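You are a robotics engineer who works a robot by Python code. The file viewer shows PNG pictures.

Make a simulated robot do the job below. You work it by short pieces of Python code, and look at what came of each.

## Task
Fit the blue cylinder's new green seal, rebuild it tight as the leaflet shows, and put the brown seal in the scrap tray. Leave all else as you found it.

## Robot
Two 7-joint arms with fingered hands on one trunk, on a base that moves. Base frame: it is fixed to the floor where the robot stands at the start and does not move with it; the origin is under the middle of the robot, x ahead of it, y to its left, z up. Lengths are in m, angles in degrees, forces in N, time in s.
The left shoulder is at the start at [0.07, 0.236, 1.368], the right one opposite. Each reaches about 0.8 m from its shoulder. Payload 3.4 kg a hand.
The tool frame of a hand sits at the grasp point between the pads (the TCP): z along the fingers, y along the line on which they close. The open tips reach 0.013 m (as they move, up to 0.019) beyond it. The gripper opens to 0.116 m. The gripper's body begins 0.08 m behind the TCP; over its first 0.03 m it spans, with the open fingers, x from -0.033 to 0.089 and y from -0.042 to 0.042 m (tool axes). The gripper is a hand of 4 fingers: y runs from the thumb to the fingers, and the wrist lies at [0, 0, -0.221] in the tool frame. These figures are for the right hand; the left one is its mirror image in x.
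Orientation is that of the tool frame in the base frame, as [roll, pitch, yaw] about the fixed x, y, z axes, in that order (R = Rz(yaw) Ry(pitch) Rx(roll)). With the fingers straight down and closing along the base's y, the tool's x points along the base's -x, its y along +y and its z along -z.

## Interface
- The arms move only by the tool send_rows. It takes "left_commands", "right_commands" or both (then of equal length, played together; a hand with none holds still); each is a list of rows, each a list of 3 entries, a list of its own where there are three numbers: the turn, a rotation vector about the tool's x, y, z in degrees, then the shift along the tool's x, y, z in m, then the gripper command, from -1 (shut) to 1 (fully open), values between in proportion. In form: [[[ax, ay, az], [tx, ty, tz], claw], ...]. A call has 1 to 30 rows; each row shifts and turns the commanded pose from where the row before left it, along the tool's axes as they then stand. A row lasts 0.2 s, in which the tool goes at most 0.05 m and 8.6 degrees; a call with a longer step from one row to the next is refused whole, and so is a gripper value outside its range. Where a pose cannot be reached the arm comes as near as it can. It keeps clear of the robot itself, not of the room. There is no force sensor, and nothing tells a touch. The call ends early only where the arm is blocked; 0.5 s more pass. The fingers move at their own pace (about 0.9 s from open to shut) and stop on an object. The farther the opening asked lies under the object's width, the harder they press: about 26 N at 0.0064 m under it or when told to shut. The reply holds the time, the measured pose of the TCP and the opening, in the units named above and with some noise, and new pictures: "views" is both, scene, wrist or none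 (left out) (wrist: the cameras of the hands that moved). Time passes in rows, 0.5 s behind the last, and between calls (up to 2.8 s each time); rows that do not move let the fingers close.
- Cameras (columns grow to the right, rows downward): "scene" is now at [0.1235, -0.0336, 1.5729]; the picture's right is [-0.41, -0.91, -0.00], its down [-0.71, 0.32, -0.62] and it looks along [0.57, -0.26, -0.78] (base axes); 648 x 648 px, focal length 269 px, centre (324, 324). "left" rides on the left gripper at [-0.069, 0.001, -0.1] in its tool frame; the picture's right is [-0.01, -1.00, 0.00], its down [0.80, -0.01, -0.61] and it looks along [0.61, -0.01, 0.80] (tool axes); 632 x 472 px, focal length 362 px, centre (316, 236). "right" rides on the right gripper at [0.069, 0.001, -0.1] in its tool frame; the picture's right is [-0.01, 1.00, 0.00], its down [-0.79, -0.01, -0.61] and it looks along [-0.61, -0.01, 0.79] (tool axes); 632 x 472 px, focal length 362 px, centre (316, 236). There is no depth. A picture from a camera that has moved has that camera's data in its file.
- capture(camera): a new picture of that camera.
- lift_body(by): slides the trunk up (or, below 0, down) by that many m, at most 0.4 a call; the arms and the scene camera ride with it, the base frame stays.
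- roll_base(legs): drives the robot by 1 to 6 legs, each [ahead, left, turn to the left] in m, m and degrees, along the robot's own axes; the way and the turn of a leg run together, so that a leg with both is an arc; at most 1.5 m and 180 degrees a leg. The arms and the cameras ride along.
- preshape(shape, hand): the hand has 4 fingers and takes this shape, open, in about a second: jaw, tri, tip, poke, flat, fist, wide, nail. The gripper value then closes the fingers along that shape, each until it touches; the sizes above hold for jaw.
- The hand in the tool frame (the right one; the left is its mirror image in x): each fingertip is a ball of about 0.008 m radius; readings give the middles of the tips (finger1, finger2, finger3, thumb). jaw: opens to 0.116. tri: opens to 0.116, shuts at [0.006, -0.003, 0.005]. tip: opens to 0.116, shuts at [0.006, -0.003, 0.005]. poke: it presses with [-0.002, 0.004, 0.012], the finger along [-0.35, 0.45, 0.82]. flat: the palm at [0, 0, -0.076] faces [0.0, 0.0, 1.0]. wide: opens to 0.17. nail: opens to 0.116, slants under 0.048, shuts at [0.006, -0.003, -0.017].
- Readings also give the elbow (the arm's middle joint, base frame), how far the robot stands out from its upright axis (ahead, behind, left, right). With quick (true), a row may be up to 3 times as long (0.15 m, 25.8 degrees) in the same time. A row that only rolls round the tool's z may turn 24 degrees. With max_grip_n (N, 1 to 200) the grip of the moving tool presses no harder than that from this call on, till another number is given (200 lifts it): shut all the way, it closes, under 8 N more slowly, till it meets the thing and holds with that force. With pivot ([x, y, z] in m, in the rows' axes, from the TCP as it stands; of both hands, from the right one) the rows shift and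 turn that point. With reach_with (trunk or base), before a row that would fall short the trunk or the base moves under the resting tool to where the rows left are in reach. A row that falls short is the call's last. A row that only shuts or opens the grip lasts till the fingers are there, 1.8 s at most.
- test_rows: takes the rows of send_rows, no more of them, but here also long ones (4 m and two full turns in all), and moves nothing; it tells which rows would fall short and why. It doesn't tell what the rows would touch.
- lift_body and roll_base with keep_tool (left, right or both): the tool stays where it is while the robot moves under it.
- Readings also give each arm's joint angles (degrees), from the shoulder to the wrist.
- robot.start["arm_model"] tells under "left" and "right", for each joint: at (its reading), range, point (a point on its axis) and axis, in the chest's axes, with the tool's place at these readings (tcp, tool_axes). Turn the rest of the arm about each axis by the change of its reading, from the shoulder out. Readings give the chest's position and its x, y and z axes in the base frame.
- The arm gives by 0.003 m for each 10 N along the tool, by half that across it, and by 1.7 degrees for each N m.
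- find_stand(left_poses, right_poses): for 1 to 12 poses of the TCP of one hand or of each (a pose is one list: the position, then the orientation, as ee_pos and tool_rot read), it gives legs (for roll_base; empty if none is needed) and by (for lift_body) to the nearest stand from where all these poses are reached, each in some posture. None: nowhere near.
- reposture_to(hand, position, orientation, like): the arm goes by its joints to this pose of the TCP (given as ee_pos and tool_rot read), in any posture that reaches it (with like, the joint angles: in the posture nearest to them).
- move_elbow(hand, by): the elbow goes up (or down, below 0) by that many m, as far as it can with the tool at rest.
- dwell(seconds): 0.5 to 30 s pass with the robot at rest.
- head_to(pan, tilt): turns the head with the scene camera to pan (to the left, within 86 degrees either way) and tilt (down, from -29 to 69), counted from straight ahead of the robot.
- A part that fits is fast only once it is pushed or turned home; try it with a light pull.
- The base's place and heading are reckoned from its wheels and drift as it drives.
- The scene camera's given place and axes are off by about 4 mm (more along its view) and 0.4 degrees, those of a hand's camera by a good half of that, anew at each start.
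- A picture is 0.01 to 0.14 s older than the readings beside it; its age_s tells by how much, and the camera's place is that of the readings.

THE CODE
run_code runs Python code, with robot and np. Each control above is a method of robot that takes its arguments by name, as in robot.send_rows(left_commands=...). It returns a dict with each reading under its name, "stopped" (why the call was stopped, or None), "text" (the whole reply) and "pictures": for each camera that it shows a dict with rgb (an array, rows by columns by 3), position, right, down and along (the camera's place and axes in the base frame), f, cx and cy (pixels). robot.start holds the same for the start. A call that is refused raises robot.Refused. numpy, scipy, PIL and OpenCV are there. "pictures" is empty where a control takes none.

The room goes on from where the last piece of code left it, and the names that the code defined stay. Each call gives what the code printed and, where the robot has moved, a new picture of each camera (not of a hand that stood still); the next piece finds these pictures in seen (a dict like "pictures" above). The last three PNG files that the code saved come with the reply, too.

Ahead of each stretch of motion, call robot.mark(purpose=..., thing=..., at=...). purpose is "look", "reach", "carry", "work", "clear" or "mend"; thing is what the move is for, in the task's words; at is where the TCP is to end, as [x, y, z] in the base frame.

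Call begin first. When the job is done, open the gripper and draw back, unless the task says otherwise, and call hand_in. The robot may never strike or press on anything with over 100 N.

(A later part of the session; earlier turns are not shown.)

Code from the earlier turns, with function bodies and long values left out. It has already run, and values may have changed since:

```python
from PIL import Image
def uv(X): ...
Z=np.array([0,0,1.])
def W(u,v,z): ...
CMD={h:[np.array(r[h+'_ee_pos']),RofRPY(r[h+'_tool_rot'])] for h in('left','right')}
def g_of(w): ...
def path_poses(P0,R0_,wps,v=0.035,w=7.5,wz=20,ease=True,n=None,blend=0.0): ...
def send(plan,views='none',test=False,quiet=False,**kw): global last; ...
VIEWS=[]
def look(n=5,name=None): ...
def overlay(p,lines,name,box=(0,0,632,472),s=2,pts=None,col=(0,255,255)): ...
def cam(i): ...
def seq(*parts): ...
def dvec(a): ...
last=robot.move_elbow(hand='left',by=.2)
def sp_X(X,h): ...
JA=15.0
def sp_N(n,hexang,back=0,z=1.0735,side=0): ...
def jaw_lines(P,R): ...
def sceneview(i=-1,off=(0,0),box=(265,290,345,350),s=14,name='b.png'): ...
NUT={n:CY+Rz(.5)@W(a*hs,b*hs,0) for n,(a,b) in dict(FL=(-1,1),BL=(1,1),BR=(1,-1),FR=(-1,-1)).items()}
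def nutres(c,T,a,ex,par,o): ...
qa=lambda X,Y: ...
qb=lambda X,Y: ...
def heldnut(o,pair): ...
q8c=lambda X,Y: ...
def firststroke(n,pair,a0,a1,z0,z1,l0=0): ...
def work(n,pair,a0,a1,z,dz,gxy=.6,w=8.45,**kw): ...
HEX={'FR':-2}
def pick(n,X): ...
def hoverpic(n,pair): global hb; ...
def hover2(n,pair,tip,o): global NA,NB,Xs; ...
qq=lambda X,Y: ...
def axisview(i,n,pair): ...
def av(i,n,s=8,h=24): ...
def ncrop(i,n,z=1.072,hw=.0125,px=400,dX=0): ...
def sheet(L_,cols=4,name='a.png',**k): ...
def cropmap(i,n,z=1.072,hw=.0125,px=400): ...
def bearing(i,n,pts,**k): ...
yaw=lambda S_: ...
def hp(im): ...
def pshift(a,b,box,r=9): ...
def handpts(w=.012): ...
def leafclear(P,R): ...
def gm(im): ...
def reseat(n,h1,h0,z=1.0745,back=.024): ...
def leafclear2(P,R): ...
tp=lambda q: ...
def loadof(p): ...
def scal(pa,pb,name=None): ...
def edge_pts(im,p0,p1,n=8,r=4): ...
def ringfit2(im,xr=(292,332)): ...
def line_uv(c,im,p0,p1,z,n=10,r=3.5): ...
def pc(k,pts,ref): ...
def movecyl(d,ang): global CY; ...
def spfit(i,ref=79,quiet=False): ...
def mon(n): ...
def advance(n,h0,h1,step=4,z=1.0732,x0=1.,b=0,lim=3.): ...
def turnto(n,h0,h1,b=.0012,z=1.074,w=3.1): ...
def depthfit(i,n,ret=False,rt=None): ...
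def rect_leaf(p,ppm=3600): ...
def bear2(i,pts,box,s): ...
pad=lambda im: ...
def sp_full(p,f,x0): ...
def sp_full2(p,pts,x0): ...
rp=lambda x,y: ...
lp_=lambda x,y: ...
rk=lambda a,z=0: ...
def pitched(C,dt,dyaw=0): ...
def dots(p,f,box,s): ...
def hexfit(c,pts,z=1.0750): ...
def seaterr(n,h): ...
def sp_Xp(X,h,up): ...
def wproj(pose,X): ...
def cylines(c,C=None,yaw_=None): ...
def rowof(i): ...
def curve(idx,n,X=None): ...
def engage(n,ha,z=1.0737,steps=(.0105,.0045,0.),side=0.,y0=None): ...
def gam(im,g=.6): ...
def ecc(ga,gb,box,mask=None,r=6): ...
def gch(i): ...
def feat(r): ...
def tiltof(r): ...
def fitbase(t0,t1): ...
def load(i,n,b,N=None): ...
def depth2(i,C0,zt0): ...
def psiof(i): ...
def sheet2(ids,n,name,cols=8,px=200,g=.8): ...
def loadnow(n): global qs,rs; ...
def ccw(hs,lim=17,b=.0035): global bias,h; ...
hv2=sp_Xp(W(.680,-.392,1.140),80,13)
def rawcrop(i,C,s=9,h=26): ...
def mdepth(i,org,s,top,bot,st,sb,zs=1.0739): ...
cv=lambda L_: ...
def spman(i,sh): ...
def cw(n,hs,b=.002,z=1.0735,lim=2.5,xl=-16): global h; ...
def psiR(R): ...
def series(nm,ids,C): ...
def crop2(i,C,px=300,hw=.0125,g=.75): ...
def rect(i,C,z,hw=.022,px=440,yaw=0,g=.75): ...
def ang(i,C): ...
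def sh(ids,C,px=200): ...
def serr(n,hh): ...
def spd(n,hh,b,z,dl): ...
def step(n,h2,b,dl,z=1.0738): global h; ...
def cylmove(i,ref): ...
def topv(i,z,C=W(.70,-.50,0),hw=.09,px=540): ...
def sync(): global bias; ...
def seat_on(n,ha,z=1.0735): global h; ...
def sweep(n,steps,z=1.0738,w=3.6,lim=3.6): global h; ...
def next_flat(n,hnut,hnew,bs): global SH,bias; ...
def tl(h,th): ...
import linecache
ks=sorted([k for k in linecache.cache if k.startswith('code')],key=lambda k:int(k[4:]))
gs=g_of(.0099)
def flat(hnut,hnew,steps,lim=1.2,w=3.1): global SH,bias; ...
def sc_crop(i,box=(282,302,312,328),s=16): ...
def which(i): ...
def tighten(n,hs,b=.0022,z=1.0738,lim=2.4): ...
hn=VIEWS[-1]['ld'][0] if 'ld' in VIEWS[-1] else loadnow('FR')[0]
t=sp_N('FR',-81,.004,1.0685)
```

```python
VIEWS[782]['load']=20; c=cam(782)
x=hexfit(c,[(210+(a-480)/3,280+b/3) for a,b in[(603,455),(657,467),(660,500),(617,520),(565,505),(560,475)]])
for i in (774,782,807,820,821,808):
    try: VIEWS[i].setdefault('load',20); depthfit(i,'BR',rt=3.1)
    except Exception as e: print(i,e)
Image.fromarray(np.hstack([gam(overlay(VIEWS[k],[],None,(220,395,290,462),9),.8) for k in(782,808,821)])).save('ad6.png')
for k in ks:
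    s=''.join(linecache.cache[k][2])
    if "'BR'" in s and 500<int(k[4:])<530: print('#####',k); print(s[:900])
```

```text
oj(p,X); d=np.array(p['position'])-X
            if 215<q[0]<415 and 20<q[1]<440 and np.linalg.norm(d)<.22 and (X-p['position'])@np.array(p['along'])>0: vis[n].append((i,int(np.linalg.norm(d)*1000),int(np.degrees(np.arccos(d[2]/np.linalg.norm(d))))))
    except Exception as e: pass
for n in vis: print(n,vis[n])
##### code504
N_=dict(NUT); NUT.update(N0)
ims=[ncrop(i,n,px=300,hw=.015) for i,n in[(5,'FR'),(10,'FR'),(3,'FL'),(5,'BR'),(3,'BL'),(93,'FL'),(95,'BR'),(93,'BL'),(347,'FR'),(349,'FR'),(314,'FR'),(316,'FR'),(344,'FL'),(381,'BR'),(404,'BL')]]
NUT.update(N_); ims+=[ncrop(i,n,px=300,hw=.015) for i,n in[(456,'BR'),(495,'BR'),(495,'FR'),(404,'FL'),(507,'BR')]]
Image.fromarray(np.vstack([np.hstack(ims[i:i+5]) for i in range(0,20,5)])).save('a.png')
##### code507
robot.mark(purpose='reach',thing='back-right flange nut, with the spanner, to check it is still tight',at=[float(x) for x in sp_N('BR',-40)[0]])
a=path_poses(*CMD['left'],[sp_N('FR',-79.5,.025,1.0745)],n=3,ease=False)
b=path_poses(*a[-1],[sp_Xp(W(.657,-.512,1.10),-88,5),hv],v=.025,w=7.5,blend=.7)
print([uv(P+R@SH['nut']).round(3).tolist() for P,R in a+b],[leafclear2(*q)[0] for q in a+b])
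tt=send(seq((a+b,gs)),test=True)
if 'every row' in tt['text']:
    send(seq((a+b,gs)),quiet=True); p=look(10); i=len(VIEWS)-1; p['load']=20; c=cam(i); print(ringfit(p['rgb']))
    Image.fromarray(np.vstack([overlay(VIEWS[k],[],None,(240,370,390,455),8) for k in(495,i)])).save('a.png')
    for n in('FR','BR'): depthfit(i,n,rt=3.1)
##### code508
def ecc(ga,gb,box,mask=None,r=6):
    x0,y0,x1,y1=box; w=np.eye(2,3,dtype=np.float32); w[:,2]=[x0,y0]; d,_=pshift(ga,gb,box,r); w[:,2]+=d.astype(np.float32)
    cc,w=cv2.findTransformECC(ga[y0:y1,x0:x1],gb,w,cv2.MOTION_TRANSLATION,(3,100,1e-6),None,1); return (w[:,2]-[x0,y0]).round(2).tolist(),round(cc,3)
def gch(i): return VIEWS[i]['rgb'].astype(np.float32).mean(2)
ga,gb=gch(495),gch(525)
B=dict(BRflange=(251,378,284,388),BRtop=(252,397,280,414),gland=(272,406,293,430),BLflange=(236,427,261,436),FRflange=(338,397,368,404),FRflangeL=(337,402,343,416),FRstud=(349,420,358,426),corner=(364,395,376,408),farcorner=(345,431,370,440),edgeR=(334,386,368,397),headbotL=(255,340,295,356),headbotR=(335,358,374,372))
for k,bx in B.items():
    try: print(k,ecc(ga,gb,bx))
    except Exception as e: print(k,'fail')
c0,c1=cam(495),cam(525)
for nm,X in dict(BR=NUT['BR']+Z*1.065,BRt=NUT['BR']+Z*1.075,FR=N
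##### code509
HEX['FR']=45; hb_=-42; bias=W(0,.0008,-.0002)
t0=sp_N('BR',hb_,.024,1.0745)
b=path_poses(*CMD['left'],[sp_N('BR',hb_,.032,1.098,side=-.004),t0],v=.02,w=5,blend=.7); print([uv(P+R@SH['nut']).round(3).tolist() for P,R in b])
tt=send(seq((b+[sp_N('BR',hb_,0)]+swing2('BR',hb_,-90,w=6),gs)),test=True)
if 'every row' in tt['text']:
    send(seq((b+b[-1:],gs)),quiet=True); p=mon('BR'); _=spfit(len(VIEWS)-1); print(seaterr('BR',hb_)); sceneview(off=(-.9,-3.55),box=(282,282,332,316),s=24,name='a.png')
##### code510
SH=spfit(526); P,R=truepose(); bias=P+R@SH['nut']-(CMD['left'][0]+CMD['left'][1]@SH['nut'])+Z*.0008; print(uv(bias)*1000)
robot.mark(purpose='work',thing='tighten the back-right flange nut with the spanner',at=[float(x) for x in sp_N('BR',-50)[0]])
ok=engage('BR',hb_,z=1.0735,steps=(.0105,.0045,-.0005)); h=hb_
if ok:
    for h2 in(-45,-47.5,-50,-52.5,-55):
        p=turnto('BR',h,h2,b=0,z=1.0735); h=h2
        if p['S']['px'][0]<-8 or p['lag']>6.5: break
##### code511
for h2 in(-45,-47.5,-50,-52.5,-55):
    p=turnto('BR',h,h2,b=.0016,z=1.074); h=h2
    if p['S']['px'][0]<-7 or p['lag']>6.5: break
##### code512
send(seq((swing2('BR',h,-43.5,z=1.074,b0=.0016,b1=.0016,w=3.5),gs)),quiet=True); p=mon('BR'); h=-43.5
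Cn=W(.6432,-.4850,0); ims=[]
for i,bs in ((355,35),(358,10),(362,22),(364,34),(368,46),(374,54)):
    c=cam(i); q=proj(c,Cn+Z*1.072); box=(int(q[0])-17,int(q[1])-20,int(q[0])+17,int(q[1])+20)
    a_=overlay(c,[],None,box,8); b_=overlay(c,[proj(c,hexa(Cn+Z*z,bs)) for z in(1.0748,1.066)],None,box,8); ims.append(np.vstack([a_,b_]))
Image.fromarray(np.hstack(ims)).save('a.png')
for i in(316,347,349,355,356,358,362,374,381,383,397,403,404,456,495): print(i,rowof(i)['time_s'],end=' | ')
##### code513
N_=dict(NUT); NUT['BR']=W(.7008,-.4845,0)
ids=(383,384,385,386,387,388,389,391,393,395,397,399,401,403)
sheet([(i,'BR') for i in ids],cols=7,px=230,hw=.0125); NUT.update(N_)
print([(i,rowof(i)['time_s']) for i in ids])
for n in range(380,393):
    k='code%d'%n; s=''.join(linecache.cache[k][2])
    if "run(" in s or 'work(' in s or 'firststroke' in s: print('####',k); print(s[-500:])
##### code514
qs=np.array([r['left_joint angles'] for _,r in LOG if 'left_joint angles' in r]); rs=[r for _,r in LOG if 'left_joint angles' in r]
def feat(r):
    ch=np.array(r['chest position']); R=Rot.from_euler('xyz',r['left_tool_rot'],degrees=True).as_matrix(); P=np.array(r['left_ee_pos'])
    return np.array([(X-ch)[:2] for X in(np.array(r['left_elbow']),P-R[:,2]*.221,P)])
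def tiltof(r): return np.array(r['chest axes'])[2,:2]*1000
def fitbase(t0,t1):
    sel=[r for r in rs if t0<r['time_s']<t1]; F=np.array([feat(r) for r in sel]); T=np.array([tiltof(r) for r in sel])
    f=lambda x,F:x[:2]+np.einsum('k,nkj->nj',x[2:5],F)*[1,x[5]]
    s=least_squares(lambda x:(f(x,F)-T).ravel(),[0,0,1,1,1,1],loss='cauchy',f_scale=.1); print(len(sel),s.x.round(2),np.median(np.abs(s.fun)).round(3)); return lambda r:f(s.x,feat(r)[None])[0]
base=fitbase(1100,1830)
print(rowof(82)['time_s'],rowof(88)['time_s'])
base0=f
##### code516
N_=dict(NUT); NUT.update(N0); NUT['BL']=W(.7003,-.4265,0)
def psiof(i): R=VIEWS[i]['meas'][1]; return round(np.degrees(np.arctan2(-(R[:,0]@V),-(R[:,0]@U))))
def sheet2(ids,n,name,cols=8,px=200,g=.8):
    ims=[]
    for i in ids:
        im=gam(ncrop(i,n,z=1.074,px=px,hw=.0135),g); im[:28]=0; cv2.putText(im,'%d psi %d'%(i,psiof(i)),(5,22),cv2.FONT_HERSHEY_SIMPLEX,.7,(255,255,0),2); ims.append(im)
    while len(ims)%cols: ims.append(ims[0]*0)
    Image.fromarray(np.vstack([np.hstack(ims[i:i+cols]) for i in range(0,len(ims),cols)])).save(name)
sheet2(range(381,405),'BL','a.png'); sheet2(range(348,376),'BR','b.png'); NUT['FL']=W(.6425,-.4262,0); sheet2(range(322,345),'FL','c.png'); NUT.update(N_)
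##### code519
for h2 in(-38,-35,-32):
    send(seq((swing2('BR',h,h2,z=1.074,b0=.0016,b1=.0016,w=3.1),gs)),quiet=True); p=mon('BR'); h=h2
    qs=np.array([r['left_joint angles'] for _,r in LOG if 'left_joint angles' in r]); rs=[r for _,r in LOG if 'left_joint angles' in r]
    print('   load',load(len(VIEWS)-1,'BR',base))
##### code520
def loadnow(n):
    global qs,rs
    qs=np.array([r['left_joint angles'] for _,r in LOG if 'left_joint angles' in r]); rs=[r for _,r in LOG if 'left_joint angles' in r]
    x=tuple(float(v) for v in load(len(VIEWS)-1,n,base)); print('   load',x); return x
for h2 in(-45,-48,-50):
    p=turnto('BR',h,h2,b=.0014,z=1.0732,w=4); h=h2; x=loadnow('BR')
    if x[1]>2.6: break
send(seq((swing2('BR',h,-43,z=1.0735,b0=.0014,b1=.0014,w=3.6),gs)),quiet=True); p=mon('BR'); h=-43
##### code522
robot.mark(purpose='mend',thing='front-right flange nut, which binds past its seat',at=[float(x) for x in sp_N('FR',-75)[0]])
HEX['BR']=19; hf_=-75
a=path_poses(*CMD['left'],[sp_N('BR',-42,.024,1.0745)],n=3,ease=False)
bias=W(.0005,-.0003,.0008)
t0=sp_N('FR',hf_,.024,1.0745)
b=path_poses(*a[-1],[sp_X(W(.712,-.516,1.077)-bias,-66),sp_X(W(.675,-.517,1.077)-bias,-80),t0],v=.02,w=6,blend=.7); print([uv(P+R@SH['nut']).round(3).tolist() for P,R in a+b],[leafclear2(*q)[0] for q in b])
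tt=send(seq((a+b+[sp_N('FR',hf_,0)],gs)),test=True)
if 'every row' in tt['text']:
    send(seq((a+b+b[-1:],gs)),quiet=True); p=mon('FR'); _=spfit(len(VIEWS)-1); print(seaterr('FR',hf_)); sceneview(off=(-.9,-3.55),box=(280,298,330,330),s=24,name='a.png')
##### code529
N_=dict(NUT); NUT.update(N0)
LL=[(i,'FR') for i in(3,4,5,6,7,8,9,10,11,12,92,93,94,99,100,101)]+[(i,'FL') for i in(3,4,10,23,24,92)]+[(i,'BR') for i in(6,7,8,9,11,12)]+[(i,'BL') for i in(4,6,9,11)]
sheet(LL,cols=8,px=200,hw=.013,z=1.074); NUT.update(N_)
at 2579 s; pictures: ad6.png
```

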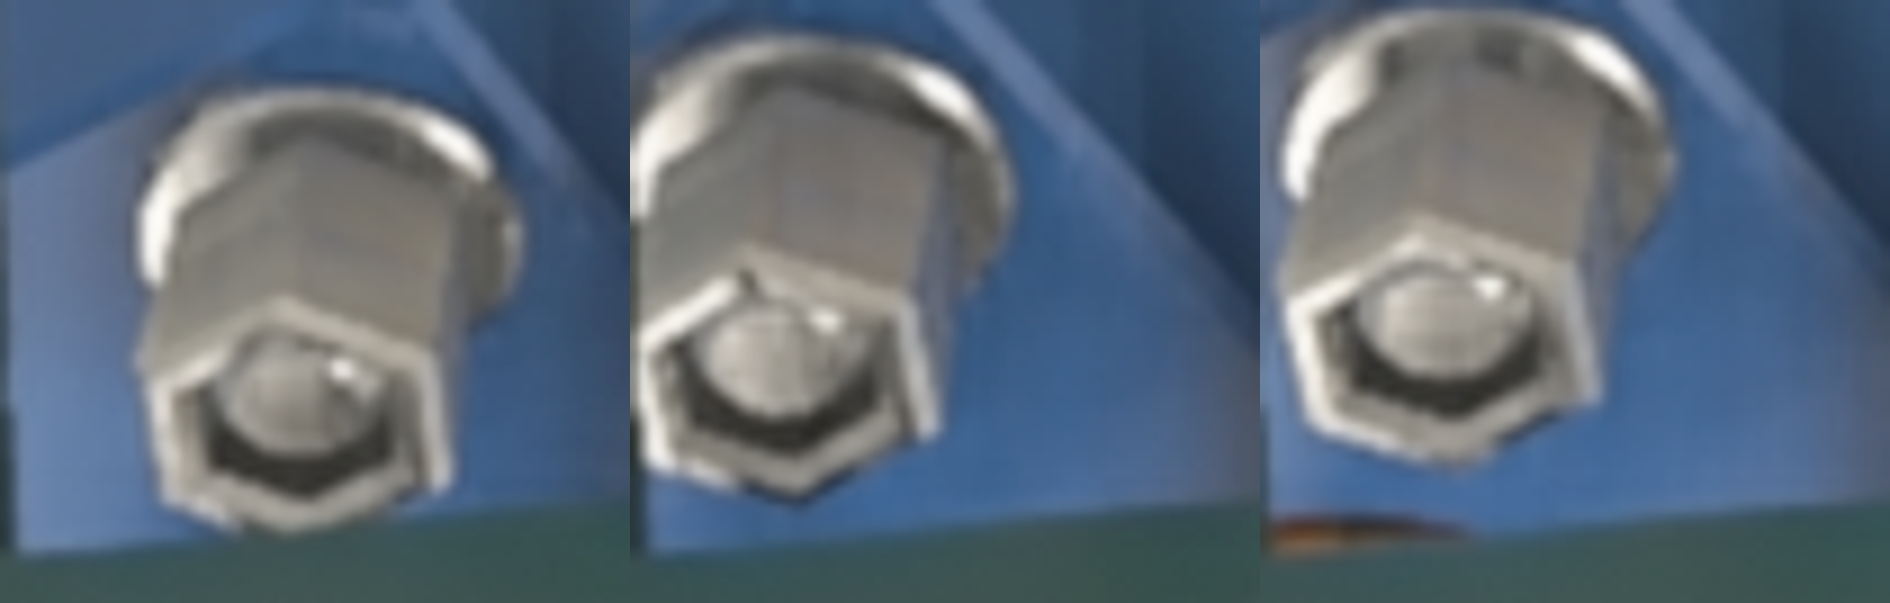

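```python
for i,pts,off in ((821,[(1420,228),(1570,270),(1590,398),(1462,458),(1315,415),(1295,295)],1260),(782,[(280,305),(428,357),(442,485),(305,540),(170,495),(160,385)],0)):
    VIEWS[i]['load']=20; c=cam(i); x=hexfit(c,[(220+(a-off)/9,395+b/9) for a,b in pts])
ids=(508,509,643,644,668,669,775,821)
for i in ids:
    VIEWS[i].setdefault('load',20)
    try: depthfit(i,'BR',rt=3.1)
    except Exception as e: print(i,e)
Image.fromarray(np.vstack([np.hstack([gam(overlay(VIEWS[k],[],None,(215,385,295,462),6),.8) for k in r_]) for r_ in (ids[:4],ids[4:])])).save('ad7.png')
```

```text
centre [ 0.7023 -0.4844] corner bearing 27.8 r 6.8 rms 0.16
centre [ 0.7015 -0.4841] corner bearing 28.1 r 6.9 rms 0.28
508 BR ang 49 centre [ 0.7029 -0.4848] bearing 24.6 r 6.22 depth 0.55 tip r 3.1 side -0.72 score 0.35
509 BR ang 48 centre [ 0.7032 -0.485 ] bearing 22.6 r 6.16 depth 0.29 tip r 3.1 side -0.17 score 0.53
643 BR ang 49 centre [ 0.7022 -0.4852] bearing 22.8 r 6.26 depth 0.27 tip r 3.1 side -0.7 score 0.44
644 BR ang 48 centre [ 0.7037 -0.4854] bearing 24.1 r 6.25 depth 0.33 tip r 3.1 side -0.76 score 0.51
668 BR ang 47 centre [ 0.7027 -0.4859] bearing 26.3 r 6.2 depth 0.36 tip r 3.1 side -0.47 score 0.51
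669 BR ang 47 centre [ 0.704 -0.486] bearing 25.7 r 6.25 depth 0.28 tip r 3.1 side -0.4 score 0.5
775 BR ang 48 centre [ 0.7033 -0.4858] bearing 25.4 r 6.49 depth 0.24 tip r 3.1 side 0.07 score 0.45
821 BR ang 49 centre [ 0.7036 -0.4854] bearing 27.6 r 6.41 depth 0.14 tip r 3.1 side 0.03 score 0.39
at 2579 s; pictures: ad7.png
```

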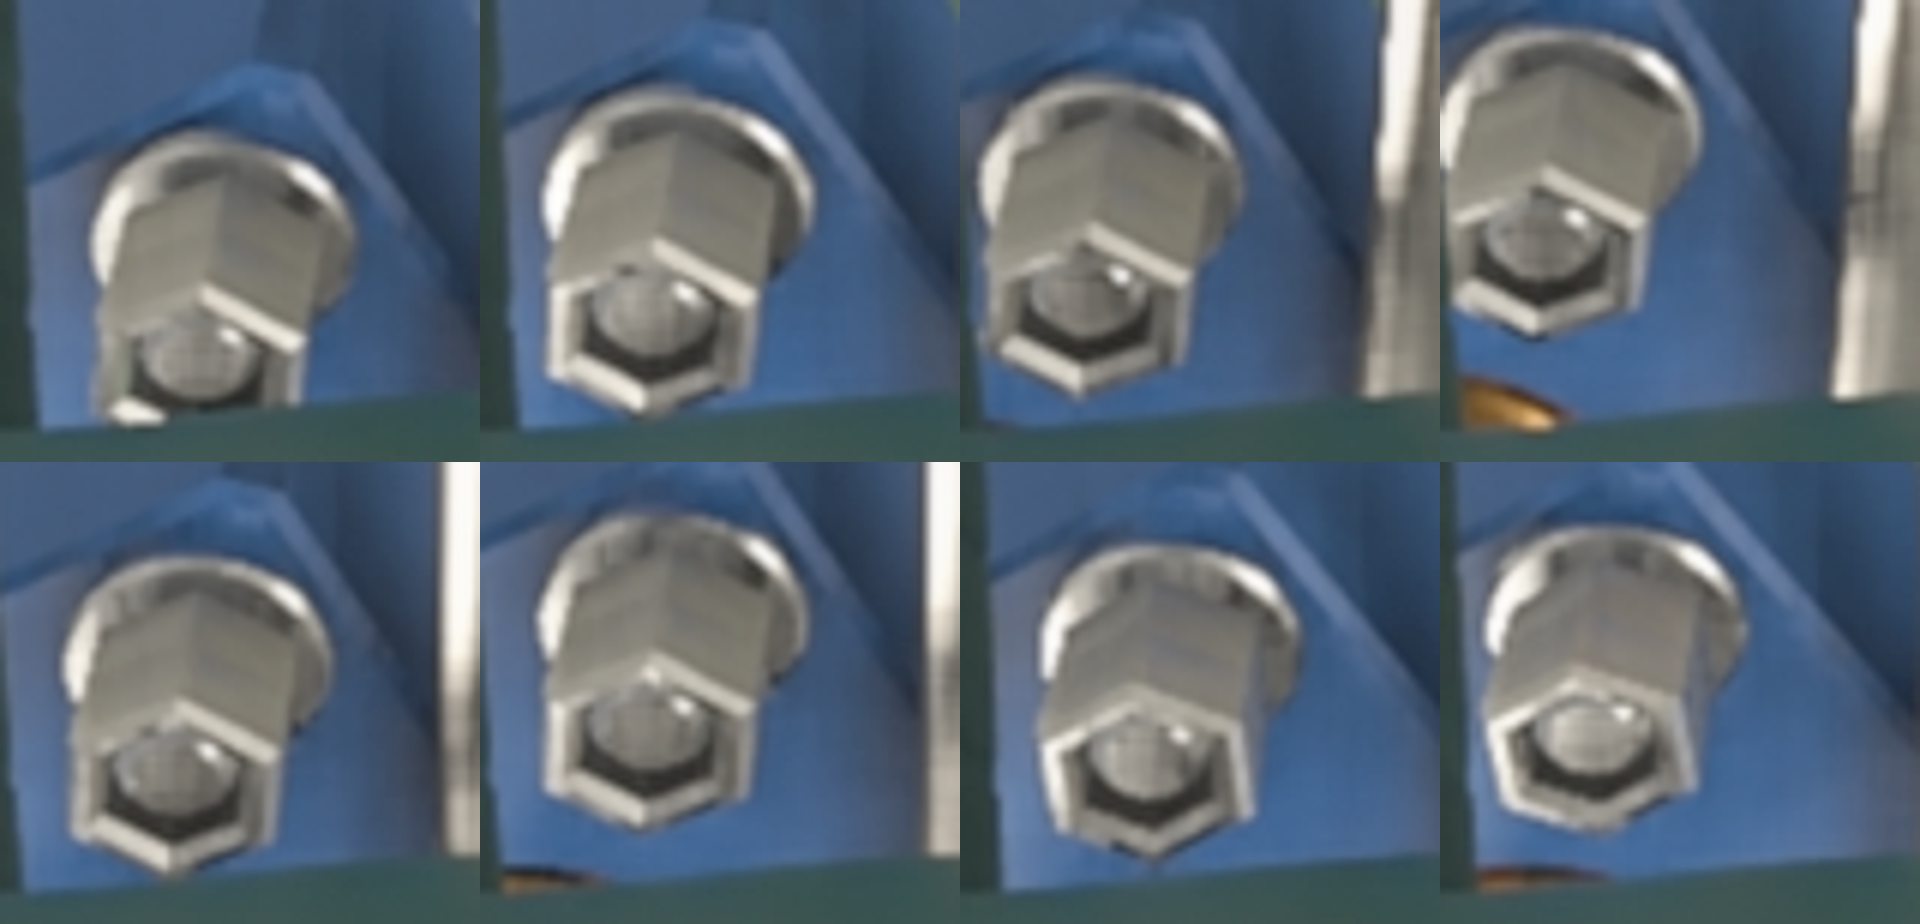

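```python
SH=spman(839,[((312,312),(1.5,-0.2)),((312,402),(3.6,-0.5))]); gs=g_of(.0067); HEX['FR']=39; hb_=-38; HEX['BR']=hb_
bias=W(.001,0,.002)
a=path_poses(*CMD['left'],[sp_N('FR',-81,.026,1.0738)],n=3,ease=False)
bias=W(.0005,0,.0005)
t0=sp_N('BR',hb_,.024,1.0748)
b=path_poses(*a[-1],[sp_X(W(.675,-.518,1.079)-bias,-76),sp_X(W(.712,-.516,1.079)-bias,-45),t0],v=.02,w=7,blend=.7); print([uv(P+R@SH['nut']).round(3).tolist() for P,R in a+b],[leafclear2(*q)[0] for q in a+b],JA)
tt=send(seq((a+b+[sp_N('BR',hb_,0)],gs)),test=True)
if 'every row' in tt['text']:
    robot.mark(purpose='reach',thing='back-right flange nut, with the spanner, for the last round of tightening',at=[float(x) for x in sp_N('BR',hb_)[0]])
    send(seq((a+b+b[-1:],gs)),quiet=True); p=mon('BR'); S_=spfit(len(VIEWS)-1); print(serr('BR',hb_)); sceneview(off=(-.9,-3.55),box=(282,282,332,316),s=24,name='ad8.png')
```

```text
839 rot [ 0.17 -0.11 -1.72] seat [118.1  -3.9 -52.4]
[[0.644, -0.492, 1.068], [0.646, -0.5, 1.07], [0.648, -0.507, 1.072], [0.651, -0.508, 1.073], [0.657, -0.509, 1.074], [0.663, -0.512, 1.076], [0.67, -0.515, 1.077], [0.677, -0.516, 1.078], [0.682, -0.514, 1.078], [0.689, -0.513, 1.078], [0.695, -0.513, 1.079], [0.703, -0.514, 1.078], [0.707, -0.516, 1.078], [0.718, -0.505, 1.076], [0.721, -0.498, 1.074]] [28, 29, 30, 39, 52, 68, 85, 101, 116, 132, 147, 161, 172, 177, 177] 15.0
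every row is in reach
left fingertips at the last pose, as now bent (base frame): [[0.661, -0.753, 1.07], [0.637, -0.724, 1.06], [0.627, -0.728, 1.061], [0.634, -0.765, 1.071]]
view 840
  cmd -38.0 jaw -35.0 lag [2.1 2.9 4. ] seat-nut [  25.3    9.7 1076.9] ring px [-2.9 -0.8] tips [ 15.8   5.8  -4.  -13.2] tilt [ 3.1 -1.5]
840 [('GR', [1.1, -1.5], 0.47), ('IN', [2.0, -1.8], 0.7), ('CO', [2.5, -2.0], 0.71), ('BE', [-1.5, -2.6], 0.46)] ring [-2.93 -0.85  0.32] rot [ 0.13 -0.73 -1.42] seat [118.6  -3.4 -50.7]
[  26.8    2.3 1078.6]
jaw seat [ 0.7255 -0.4984  1.0786]
at 2583 s; pictures: scene, left, ad8.png
```

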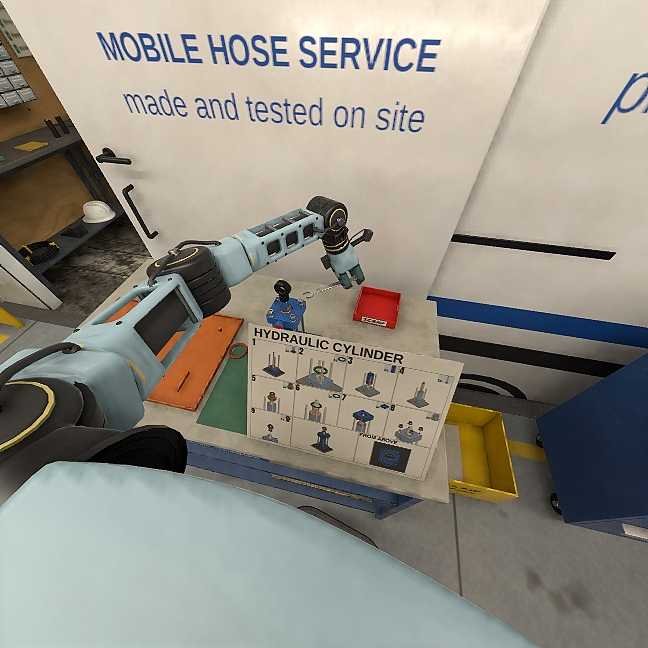

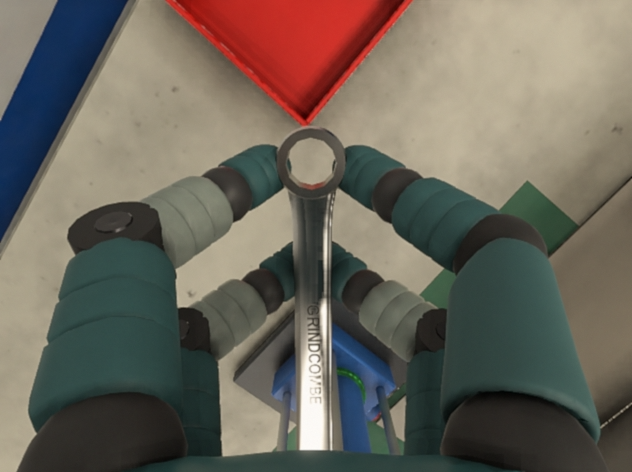

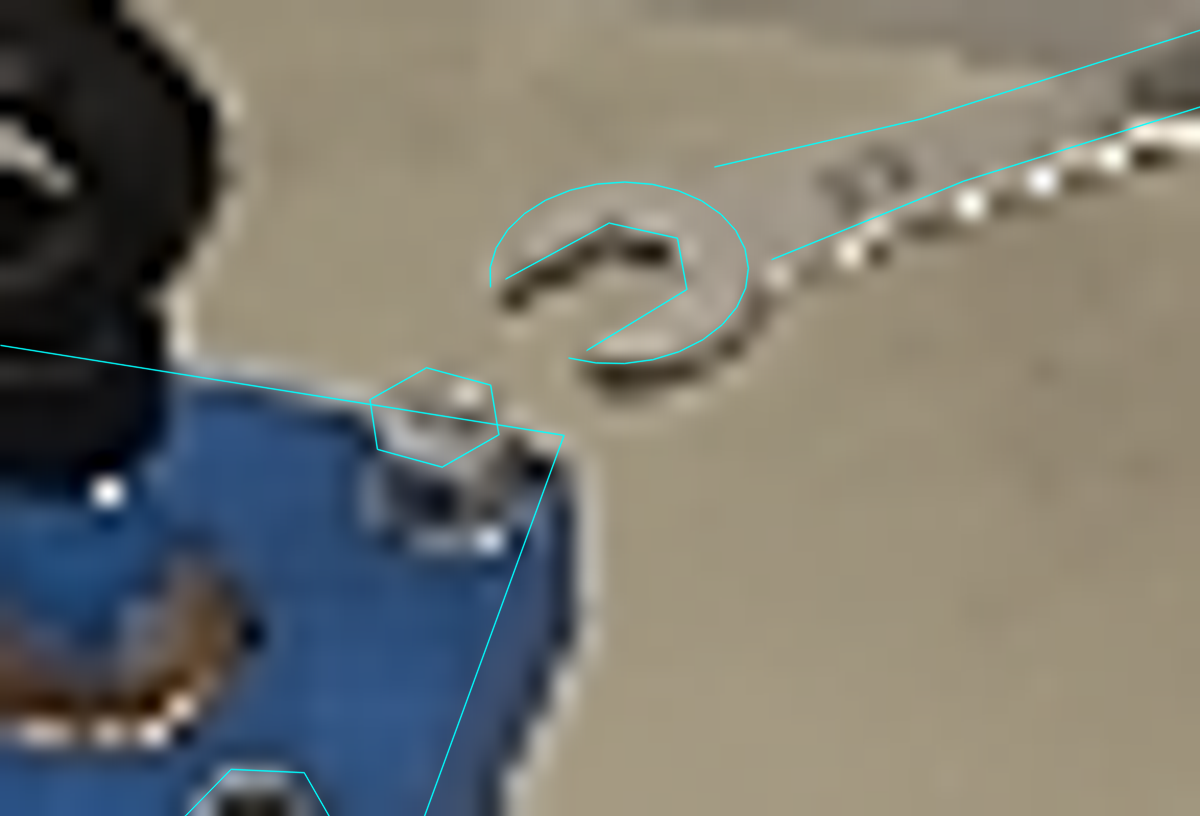

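```python
SH=spman(840,[((312,312),(1.2,-1.5)),((312,357),(2.5,-2.0)),((312,402),(3.6,-2.5))]); NUT['BR']=W(.703,-.4842,0); sync(); bias=bias-dvec(hb_)*.0012-dvec(hb_+90)*.0008-Z*.0018
robot.mark(purpose='work',thing='tighten the back-right flange nut with the spanner',at=[float(x) for x in sp_N('BR',-48)[0]])
if seat_on('BR',hb_,z=1.0738): tighten('BR',(-41,-43.5,-46,-48,-50,-52,-54),b=.0018,lim=2.0)
sceneview(off=(-.9,-3.55),box=(282,282,332,316),s=24,name='ad9.png')
```

```text
840 rot [-0.06 -0.62 -1.48] seat [118.6  -3.7 -50.9]
bias [4.1 0.1 4.3]
view 841
  cmd -38.0 jaw -37.3 lag [ 2.3 -1.2  2. ] seat-nut [  11.5    2.2 1075.8] ring px [-3.  -0.9] tips [ 15.8   5.8  -4.  -13.2] tilt [ 3.1 -1.2]
[  11.5   -1.4 1075.8]
view 842
  cmd -38.0 jaw -38.0 lag [ 2.5 -1.3  2.2] seat-nut [   4.6    0.2 1076.5] ring px [-2.9 -1.9] tips [ 15.8   5.8  -4.  -13.2] tilt [ 3.3 -1.8]
[   4.2   -1.4 1076. ]
view 843
  cmd -41.0 jaw -40.2 lag [2.5 0.4 2.4] seat-nut [   4.4   -0.3 1076. ] ring px [-4.2 -1.3] tips [ 15.8   5.8  -4.  -13.2] tilt [ 3.8 -1.2]
   load (-40.2, 0.85, 0.12, -4.2)
view 844
  cmd -43.5 jaw -41.8 lag [2.  2.3 2.1] seat-nut [   3.9   -0.2 1075.6] ring px [-4.8 -1.4] tips [ 15.8   5.8  -4.  -13.2] tilt [ 3.9 -0.9]
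   load (-41.8, 1.05, -0.15, -4.8)
view 845
  cmd -46.0 jaw -44.6 lag [2.5 1.8 2.5] seat-nut [   4.6   -0.2 1076. ] ring px [-4.8 -1.6] tips [ 15.8   5.8  -4.  -13.2] tilt [ 4.1 -1.2]
   load (-44.6, 1.15, 0.15, -4.8)
view 846
  cmd -48.0 jaw -45.8 lag [2.  3.3 2.4] seat-nut [   4.2    0.3 1076.7] ring px [-7.2 -1.9] tips [ 17.8   5.8  -4.  -11.4] tilt [ 4.6 -1. ]
   load (-45.8, 1.7, 0.09, -7.2)
view 847
  cmd -50.0 jaw -46.2 lag [1.7 6.1 3.2] seat-nut [   3.6   10.8 1078.2] ring px [-11.8  -2.2] tips [ 18.3   5.8  -4.  -11. ] tilt [ 6.2 -1.1]
   load (-46.2, 3.2, 0.67, -11.8)
STOP
jaw seat [ 0.7086 -0.4854  1.0765]
at 2590 s; pictures: scene, left, ad9.png
```

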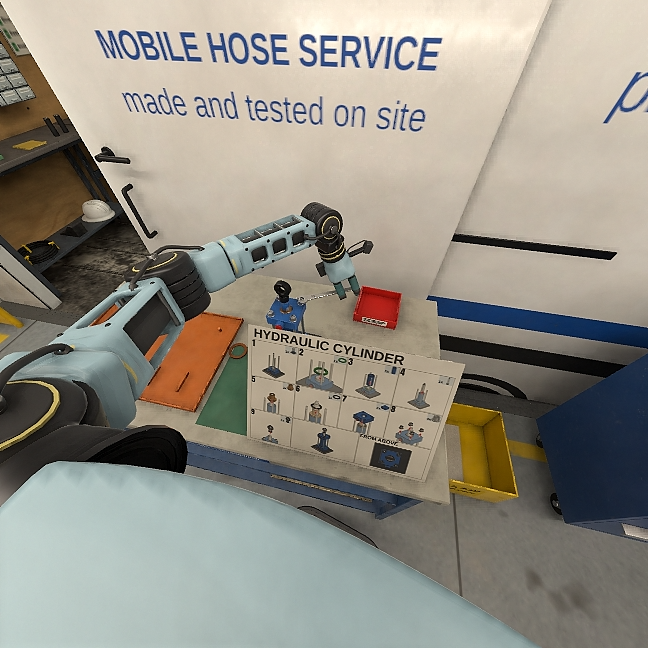

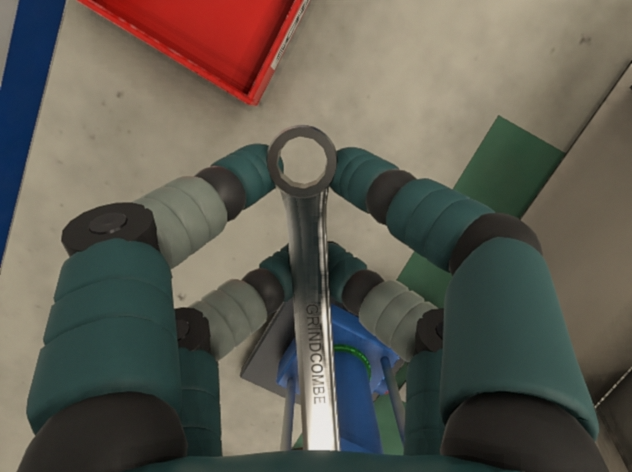

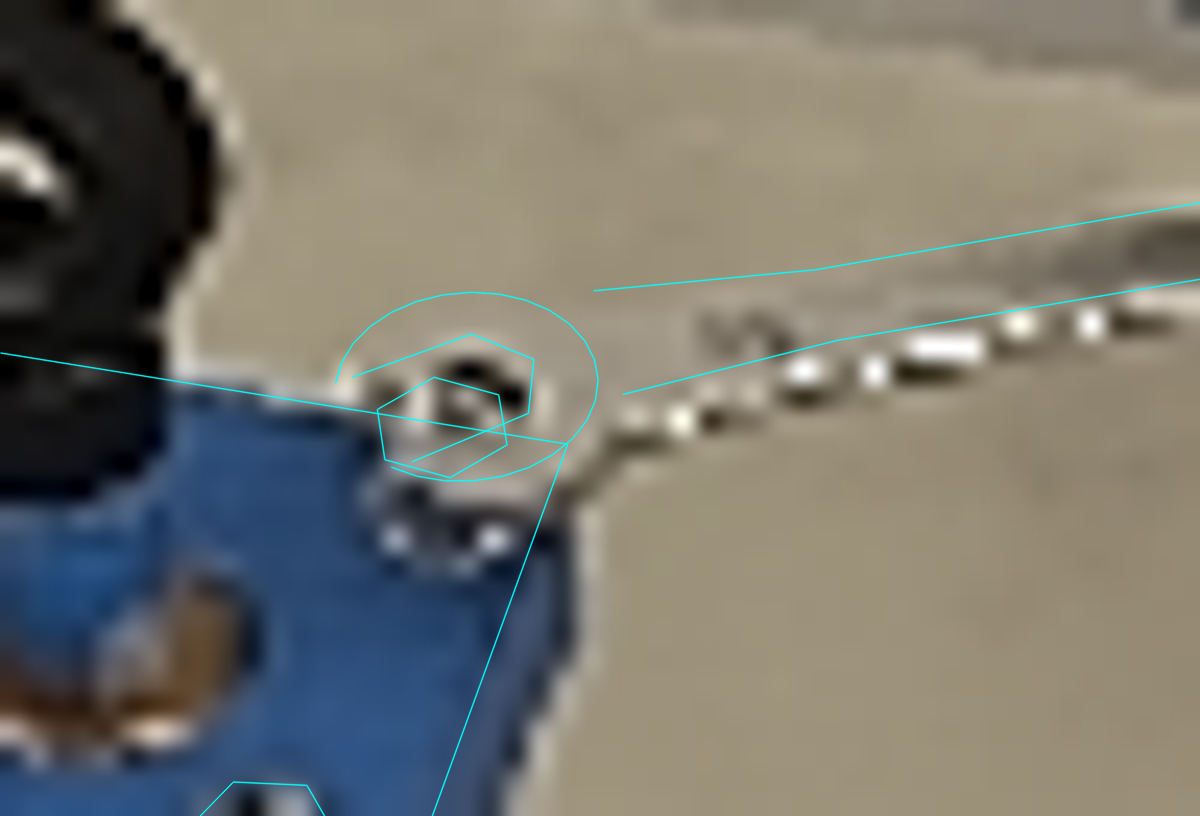

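```python
sweep('BR',((-45.5,.0025,0),),z=1.0738,w=2.5,lim=3); S_=spfit(len(VIEWS)-1); print(serr('BR',-45.5))
print(uv(hv2[0]), HEX)
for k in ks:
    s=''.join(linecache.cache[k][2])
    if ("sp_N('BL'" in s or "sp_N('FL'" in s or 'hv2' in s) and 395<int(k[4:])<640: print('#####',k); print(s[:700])
```

```text
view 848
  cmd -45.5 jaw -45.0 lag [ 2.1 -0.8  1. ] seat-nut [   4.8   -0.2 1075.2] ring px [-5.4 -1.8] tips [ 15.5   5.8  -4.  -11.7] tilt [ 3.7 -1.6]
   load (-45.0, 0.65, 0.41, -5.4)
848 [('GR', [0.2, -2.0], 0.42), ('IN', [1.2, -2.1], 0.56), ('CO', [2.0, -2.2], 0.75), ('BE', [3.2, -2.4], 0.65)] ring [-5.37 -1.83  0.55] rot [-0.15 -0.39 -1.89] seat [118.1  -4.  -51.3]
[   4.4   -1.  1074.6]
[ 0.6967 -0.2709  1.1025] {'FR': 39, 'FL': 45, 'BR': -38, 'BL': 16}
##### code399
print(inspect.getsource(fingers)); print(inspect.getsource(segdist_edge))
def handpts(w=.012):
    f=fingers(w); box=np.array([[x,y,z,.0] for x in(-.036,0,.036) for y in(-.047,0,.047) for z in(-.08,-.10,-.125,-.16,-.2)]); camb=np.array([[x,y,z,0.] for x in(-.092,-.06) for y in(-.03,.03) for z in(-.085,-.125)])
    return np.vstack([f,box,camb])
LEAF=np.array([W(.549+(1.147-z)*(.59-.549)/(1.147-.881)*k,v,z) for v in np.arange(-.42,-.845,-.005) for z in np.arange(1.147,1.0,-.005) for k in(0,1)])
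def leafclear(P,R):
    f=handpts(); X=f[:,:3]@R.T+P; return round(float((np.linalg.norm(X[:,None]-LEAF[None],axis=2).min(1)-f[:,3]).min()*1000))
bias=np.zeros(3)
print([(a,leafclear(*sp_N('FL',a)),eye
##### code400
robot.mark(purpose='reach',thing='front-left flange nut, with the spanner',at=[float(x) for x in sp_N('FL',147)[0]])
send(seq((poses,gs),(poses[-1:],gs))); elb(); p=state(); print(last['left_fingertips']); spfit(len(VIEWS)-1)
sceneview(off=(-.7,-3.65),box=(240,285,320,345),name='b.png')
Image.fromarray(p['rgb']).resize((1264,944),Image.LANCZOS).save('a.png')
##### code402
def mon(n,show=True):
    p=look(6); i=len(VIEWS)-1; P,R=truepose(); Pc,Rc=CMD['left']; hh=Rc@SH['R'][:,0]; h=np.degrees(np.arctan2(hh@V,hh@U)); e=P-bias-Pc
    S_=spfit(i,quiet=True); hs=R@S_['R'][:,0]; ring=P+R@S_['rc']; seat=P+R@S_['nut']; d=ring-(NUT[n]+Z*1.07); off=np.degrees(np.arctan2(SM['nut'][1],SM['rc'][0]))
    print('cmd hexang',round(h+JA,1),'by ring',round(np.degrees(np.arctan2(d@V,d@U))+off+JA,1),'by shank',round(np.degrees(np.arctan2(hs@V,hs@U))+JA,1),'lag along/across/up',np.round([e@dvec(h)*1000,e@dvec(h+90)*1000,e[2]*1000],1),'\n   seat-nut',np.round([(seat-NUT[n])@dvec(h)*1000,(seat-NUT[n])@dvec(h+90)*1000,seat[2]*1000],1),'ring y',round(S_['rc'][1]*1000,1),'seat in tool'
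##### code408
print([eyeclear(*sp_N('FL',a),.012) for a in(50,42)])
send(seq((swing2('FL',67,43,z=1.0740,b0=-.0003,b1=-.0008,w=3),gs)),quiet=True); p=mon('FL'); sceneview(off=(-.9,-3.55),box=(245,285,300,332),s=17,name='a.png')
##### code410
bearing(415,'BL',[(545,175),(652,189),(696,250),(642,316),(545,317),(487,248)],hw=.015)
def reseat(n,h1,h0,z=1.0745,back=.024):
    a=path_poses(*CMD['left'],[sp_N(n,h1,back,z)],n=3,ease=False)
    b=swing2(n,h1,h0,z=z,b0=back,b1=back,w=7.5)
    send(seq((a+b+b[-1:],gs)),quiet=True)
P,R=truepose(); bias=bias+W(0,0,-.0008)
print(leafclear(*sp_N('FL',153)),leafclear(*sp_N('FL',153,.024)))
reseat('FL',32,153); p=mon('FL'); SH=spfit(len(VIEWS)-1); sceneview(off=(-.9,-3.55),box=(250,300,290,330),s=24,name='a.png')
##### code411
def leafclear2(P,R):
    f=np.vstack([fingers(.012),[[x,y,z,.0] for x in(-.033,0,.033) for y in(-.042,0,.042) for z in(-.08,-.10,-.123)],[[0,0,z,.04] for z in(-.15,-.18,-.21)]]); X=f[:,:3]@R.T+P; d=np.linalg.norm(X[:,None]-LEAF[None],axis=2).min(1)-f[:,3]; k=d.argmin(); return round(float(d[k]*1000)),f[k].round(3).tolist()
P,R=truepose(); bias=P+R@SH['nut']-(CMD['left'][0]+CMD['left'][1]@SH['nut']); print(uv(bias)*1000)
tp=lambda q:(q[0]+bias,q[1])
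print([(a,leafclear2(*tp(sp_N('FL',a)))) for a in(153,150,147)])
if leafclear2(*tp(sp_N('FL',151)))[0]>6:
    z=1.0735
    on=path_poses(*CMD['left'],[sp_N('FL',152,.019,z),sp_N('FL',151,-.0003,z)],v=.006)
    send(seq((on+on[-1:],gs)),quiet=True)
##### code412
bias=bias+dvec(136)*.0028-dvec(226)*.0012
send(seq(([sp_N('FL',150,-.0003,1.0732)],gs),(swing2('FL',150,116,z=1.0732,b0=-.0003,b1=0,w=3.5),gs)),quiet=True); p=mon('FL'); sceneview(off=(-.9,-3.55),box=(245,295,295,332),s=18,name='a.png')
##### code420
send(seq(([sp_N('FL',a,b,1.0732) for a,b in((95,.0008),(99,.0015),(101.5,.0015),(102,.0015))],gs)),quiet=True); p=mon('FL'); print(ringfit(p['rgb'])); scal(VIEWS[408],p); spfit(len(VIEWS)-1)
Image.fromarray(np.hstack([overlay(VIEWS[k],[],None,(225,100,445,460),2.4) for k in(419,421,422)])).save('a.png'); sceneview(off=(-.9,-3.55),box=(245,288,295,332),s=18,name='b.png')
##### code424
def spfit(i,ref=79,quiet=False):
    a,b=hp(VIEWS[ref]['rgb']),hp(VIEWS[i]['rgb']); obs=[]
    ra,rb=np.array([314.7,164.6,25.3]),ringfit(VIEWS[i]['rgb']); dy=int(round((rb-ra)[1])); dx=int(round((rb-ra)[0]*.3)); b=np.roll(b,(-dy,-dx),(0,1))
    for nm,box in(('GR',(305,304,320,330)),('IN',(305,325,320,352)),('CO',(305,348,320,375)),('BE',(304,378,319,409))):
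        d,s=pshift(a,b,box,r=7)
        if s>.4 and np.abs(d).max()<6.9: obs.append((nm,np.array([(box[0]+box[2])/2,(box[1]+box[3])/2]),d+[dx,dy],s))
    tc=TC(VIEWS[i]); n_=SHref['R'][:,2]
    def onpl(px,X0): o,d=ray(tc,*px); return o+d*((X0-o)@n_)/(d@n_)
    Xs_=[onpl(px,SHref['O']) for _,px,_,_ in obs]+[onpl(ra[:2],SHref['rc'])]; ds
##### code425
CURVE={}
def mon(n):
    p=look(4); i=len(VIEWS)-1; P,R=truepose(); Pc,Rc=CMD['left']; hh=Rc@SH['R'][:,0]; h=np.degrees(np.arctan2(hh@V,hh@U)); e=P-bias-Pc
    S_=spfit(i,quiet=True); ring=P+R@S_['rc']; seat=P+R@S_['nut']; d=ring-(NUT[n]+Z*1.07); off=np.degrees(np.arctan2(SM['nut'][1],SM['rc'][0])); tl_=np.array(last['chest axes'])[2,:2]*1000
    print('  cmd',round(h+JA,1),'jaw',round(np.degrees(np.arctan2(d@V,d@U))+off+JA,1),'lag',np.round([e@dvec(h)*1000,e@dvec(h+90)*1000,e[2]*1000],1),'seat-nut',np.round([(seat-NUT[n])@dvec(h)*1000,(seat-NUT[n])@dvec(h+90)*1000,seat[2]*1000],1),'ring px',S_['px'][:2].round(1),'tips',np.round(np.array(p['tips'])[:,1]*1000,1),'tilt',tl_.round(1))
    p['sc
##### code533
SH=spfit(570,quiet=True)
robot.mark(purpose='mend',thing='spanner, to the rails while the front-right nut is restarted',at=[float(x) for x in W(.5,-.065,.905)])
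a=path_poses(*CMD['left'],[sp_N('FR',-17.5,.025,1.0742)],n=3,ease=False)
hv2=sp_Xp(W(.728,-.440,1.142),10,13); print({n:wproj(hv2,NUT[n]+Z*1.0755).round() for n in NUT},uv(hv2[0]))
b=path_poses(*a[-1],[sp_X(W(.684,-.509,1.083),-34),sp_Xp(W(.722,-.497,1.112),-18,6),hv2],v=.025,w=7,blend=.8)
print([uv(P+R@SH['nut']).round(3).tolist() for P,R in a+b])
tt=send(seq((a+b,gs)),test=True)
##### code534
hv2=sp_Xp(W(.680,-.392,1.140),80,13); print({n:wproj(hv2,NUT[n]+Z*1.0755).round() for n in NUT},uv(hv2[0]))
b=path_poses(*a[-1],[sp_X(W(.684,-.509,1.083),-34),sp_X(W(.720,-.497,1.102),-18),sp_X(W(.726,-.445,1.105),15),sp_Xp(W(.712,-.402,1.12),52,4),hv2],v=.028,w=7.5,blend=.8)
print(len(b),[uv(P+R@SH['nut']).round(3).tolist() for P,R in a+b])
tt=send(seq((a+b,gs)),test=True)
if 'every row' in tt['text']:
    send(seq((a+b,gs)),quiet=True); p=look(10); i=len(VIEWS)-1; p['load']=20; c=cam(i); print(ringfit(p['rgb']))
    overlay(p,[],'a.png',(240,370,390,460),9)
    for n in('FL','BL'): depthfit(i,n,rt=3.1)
at 2591 s; pictures: scene, left
```

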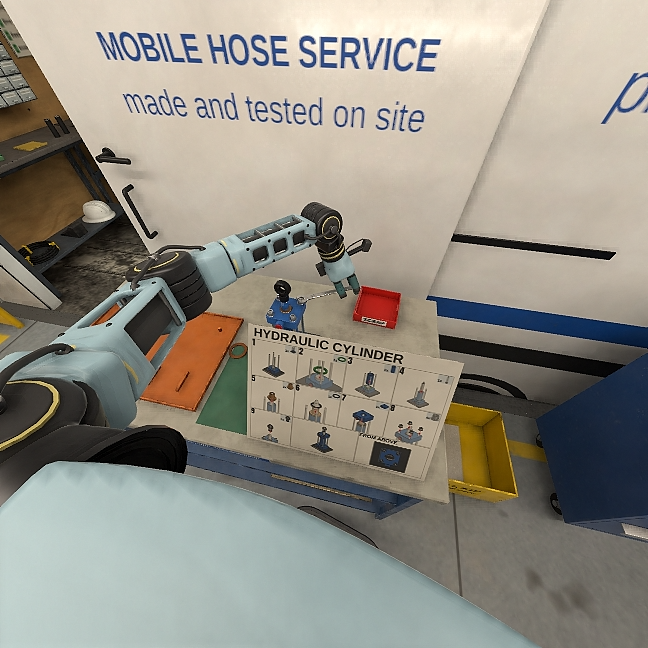

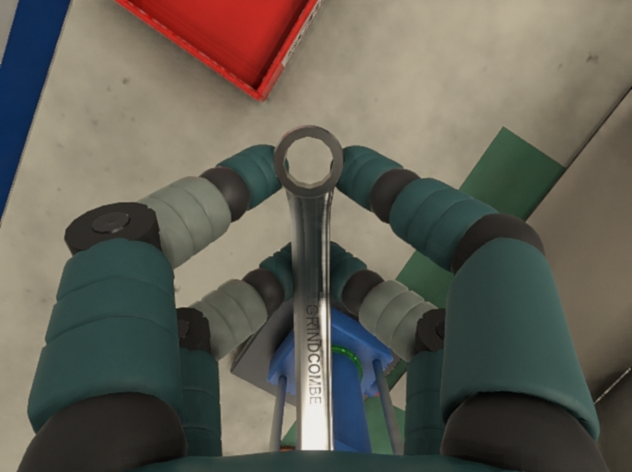

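```python
SH=spfit(848,quiet=True); HEX['BR']=18
P0,R0c=CMD['left']
a=path_poses(P0,R0c,[(P0+dvec(-44)*.023+dvec(46)*.0008,R0c)],n=3,ease=False)
bias=W(0,0,0); hv2=sp_Xp(W(.680,-.392,1.140),80,13)
b=path_poses(*a[-1],[sp_X(W(.731,-.495,1.096),-22),sp_X(W(.730,-.445,1.105),15),sp_Xp(W(.712,-.402,1.12),52,4),hv2],v=.028,w=7.8,blend=.8)
print(len(b),[uv(P+R@SH['nut']).round(3).tolist() for P,R in a+b]); print([round(1000*min(np.linalg.norm(np.maximum(np.abs(uv(x_)-[.675,-.454,1.133])-[.009,.021,.021],0)) for x_ in np.vstack(jaw_lines(*q)))) for q in b])
tt=send(seq((a+b,gs)),test=True)
if 'every row' in tt['text']:
    robot.mark(purpose='reach',thing='back-left flange nut, with the spanner, for the last round of tightening',at=[float(x) for x in sp_N('BL',76)[0]])
    send(seq((a+b,gs)),quiet=True); p=look(16); i=len(VIEWS)-1; p['load']=20; c=cam(i); S_=spfit(i); print(last['left_fingertips'])
    for n in('FL','BL'): depthfit(i,n,rt=3.1); depthfit(571,n,rt=3.1)
    Image.fromarray(np.vstack([gam(overlay(VIEWS[k],[],None,(240,375,390,445),10),.8) for k in(571,i)])).save('ae1.png')
```

```text
20 [[0.708, -0.492, 1.072], [0.713, -0.497, 1.072], [0.719, -0.502, 1.072], [0.718, -0.5, 1.074], [0.718, -0.497, 1.078], [0.719, -0.494, 1.083], [0.722, -0.494, 1.088], [0.726, -0.494, 1.093], [0.728, -0.49, 1.096], [0.726, -0.481, 1.098], [0.724, -0.471, 1.1], [0.725, -0.461, 1.102], [0.727, -0.451, 1.104], [0.726, -0.443, 1.106], [0.72, -0.435, 1.109], [0.716, -0.427, 1.113], [0.713, -0.418, 1.116], [0.711, -0.408, 1.119], [0.706, -0.403, 1.123], [0.698, -0.402, 1.128], [0.69, -0.399, 1.133], [0.683, -0.395, 1.138], [0.68, -0.392, 1.14]]
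[48, 44, 41, 38, 39, 37, 32, 29, 29, 30, 28, 22, 18, 19, 23, 24, 21, 23, 26, 29]
every row is in reach
left fingertips at the last pose, as now bent (base frame): [[0.616, -0.393, 1.105], [0.61, -0.432, 1.103], [0.62, -0.436, 1.104], [0.642, -0.404, 1.106]]
view 849
849 [('GR', [0.7, -1.5], 0.72), ('IN', [1.7, -1.8], 0.78), ('CO', [2.5, -1.9], 0.78), ('BE', [3.8, -2.2], 0.81)] ring [-5.41 -1.43  0.59] rot [-0.15 -0.49 -2.07] seat [118.2  -4.5 -51.2]
[[-0.0189, 0.0155, 0.0049], [0.0192, 0.0058, 0.0023], [0.0195, -0.004, 0.0007], [-0.0191, -0.0117, 0.004]]
849 FL ang 58 centre [ 0.6479 -0.4243] bearing 47.2 r 6.27 depth 1.48 tip r 3.1 side -0.04 score 0.34
571 FL ang 57 centre [ 0.6478 -0.4246] bearing 45.3 r 6.22 depth 1.49 tip r 3.1 side -0.08 score 0.34
849 BL ang 57 centre [ 0.7056 -0.4259] bearing 25.5 r 5.78 depth 0.33 tip r 3.1 side 0.21 score 0.34
571 BL ang 57 centre [ 0.7058 -0.4265] bearing 16.9 r 6.73 depth 0.88 tip r 3.1 side 0.05 score 0.3
at 2597 s; pictures: scene, left, ae1.png
```

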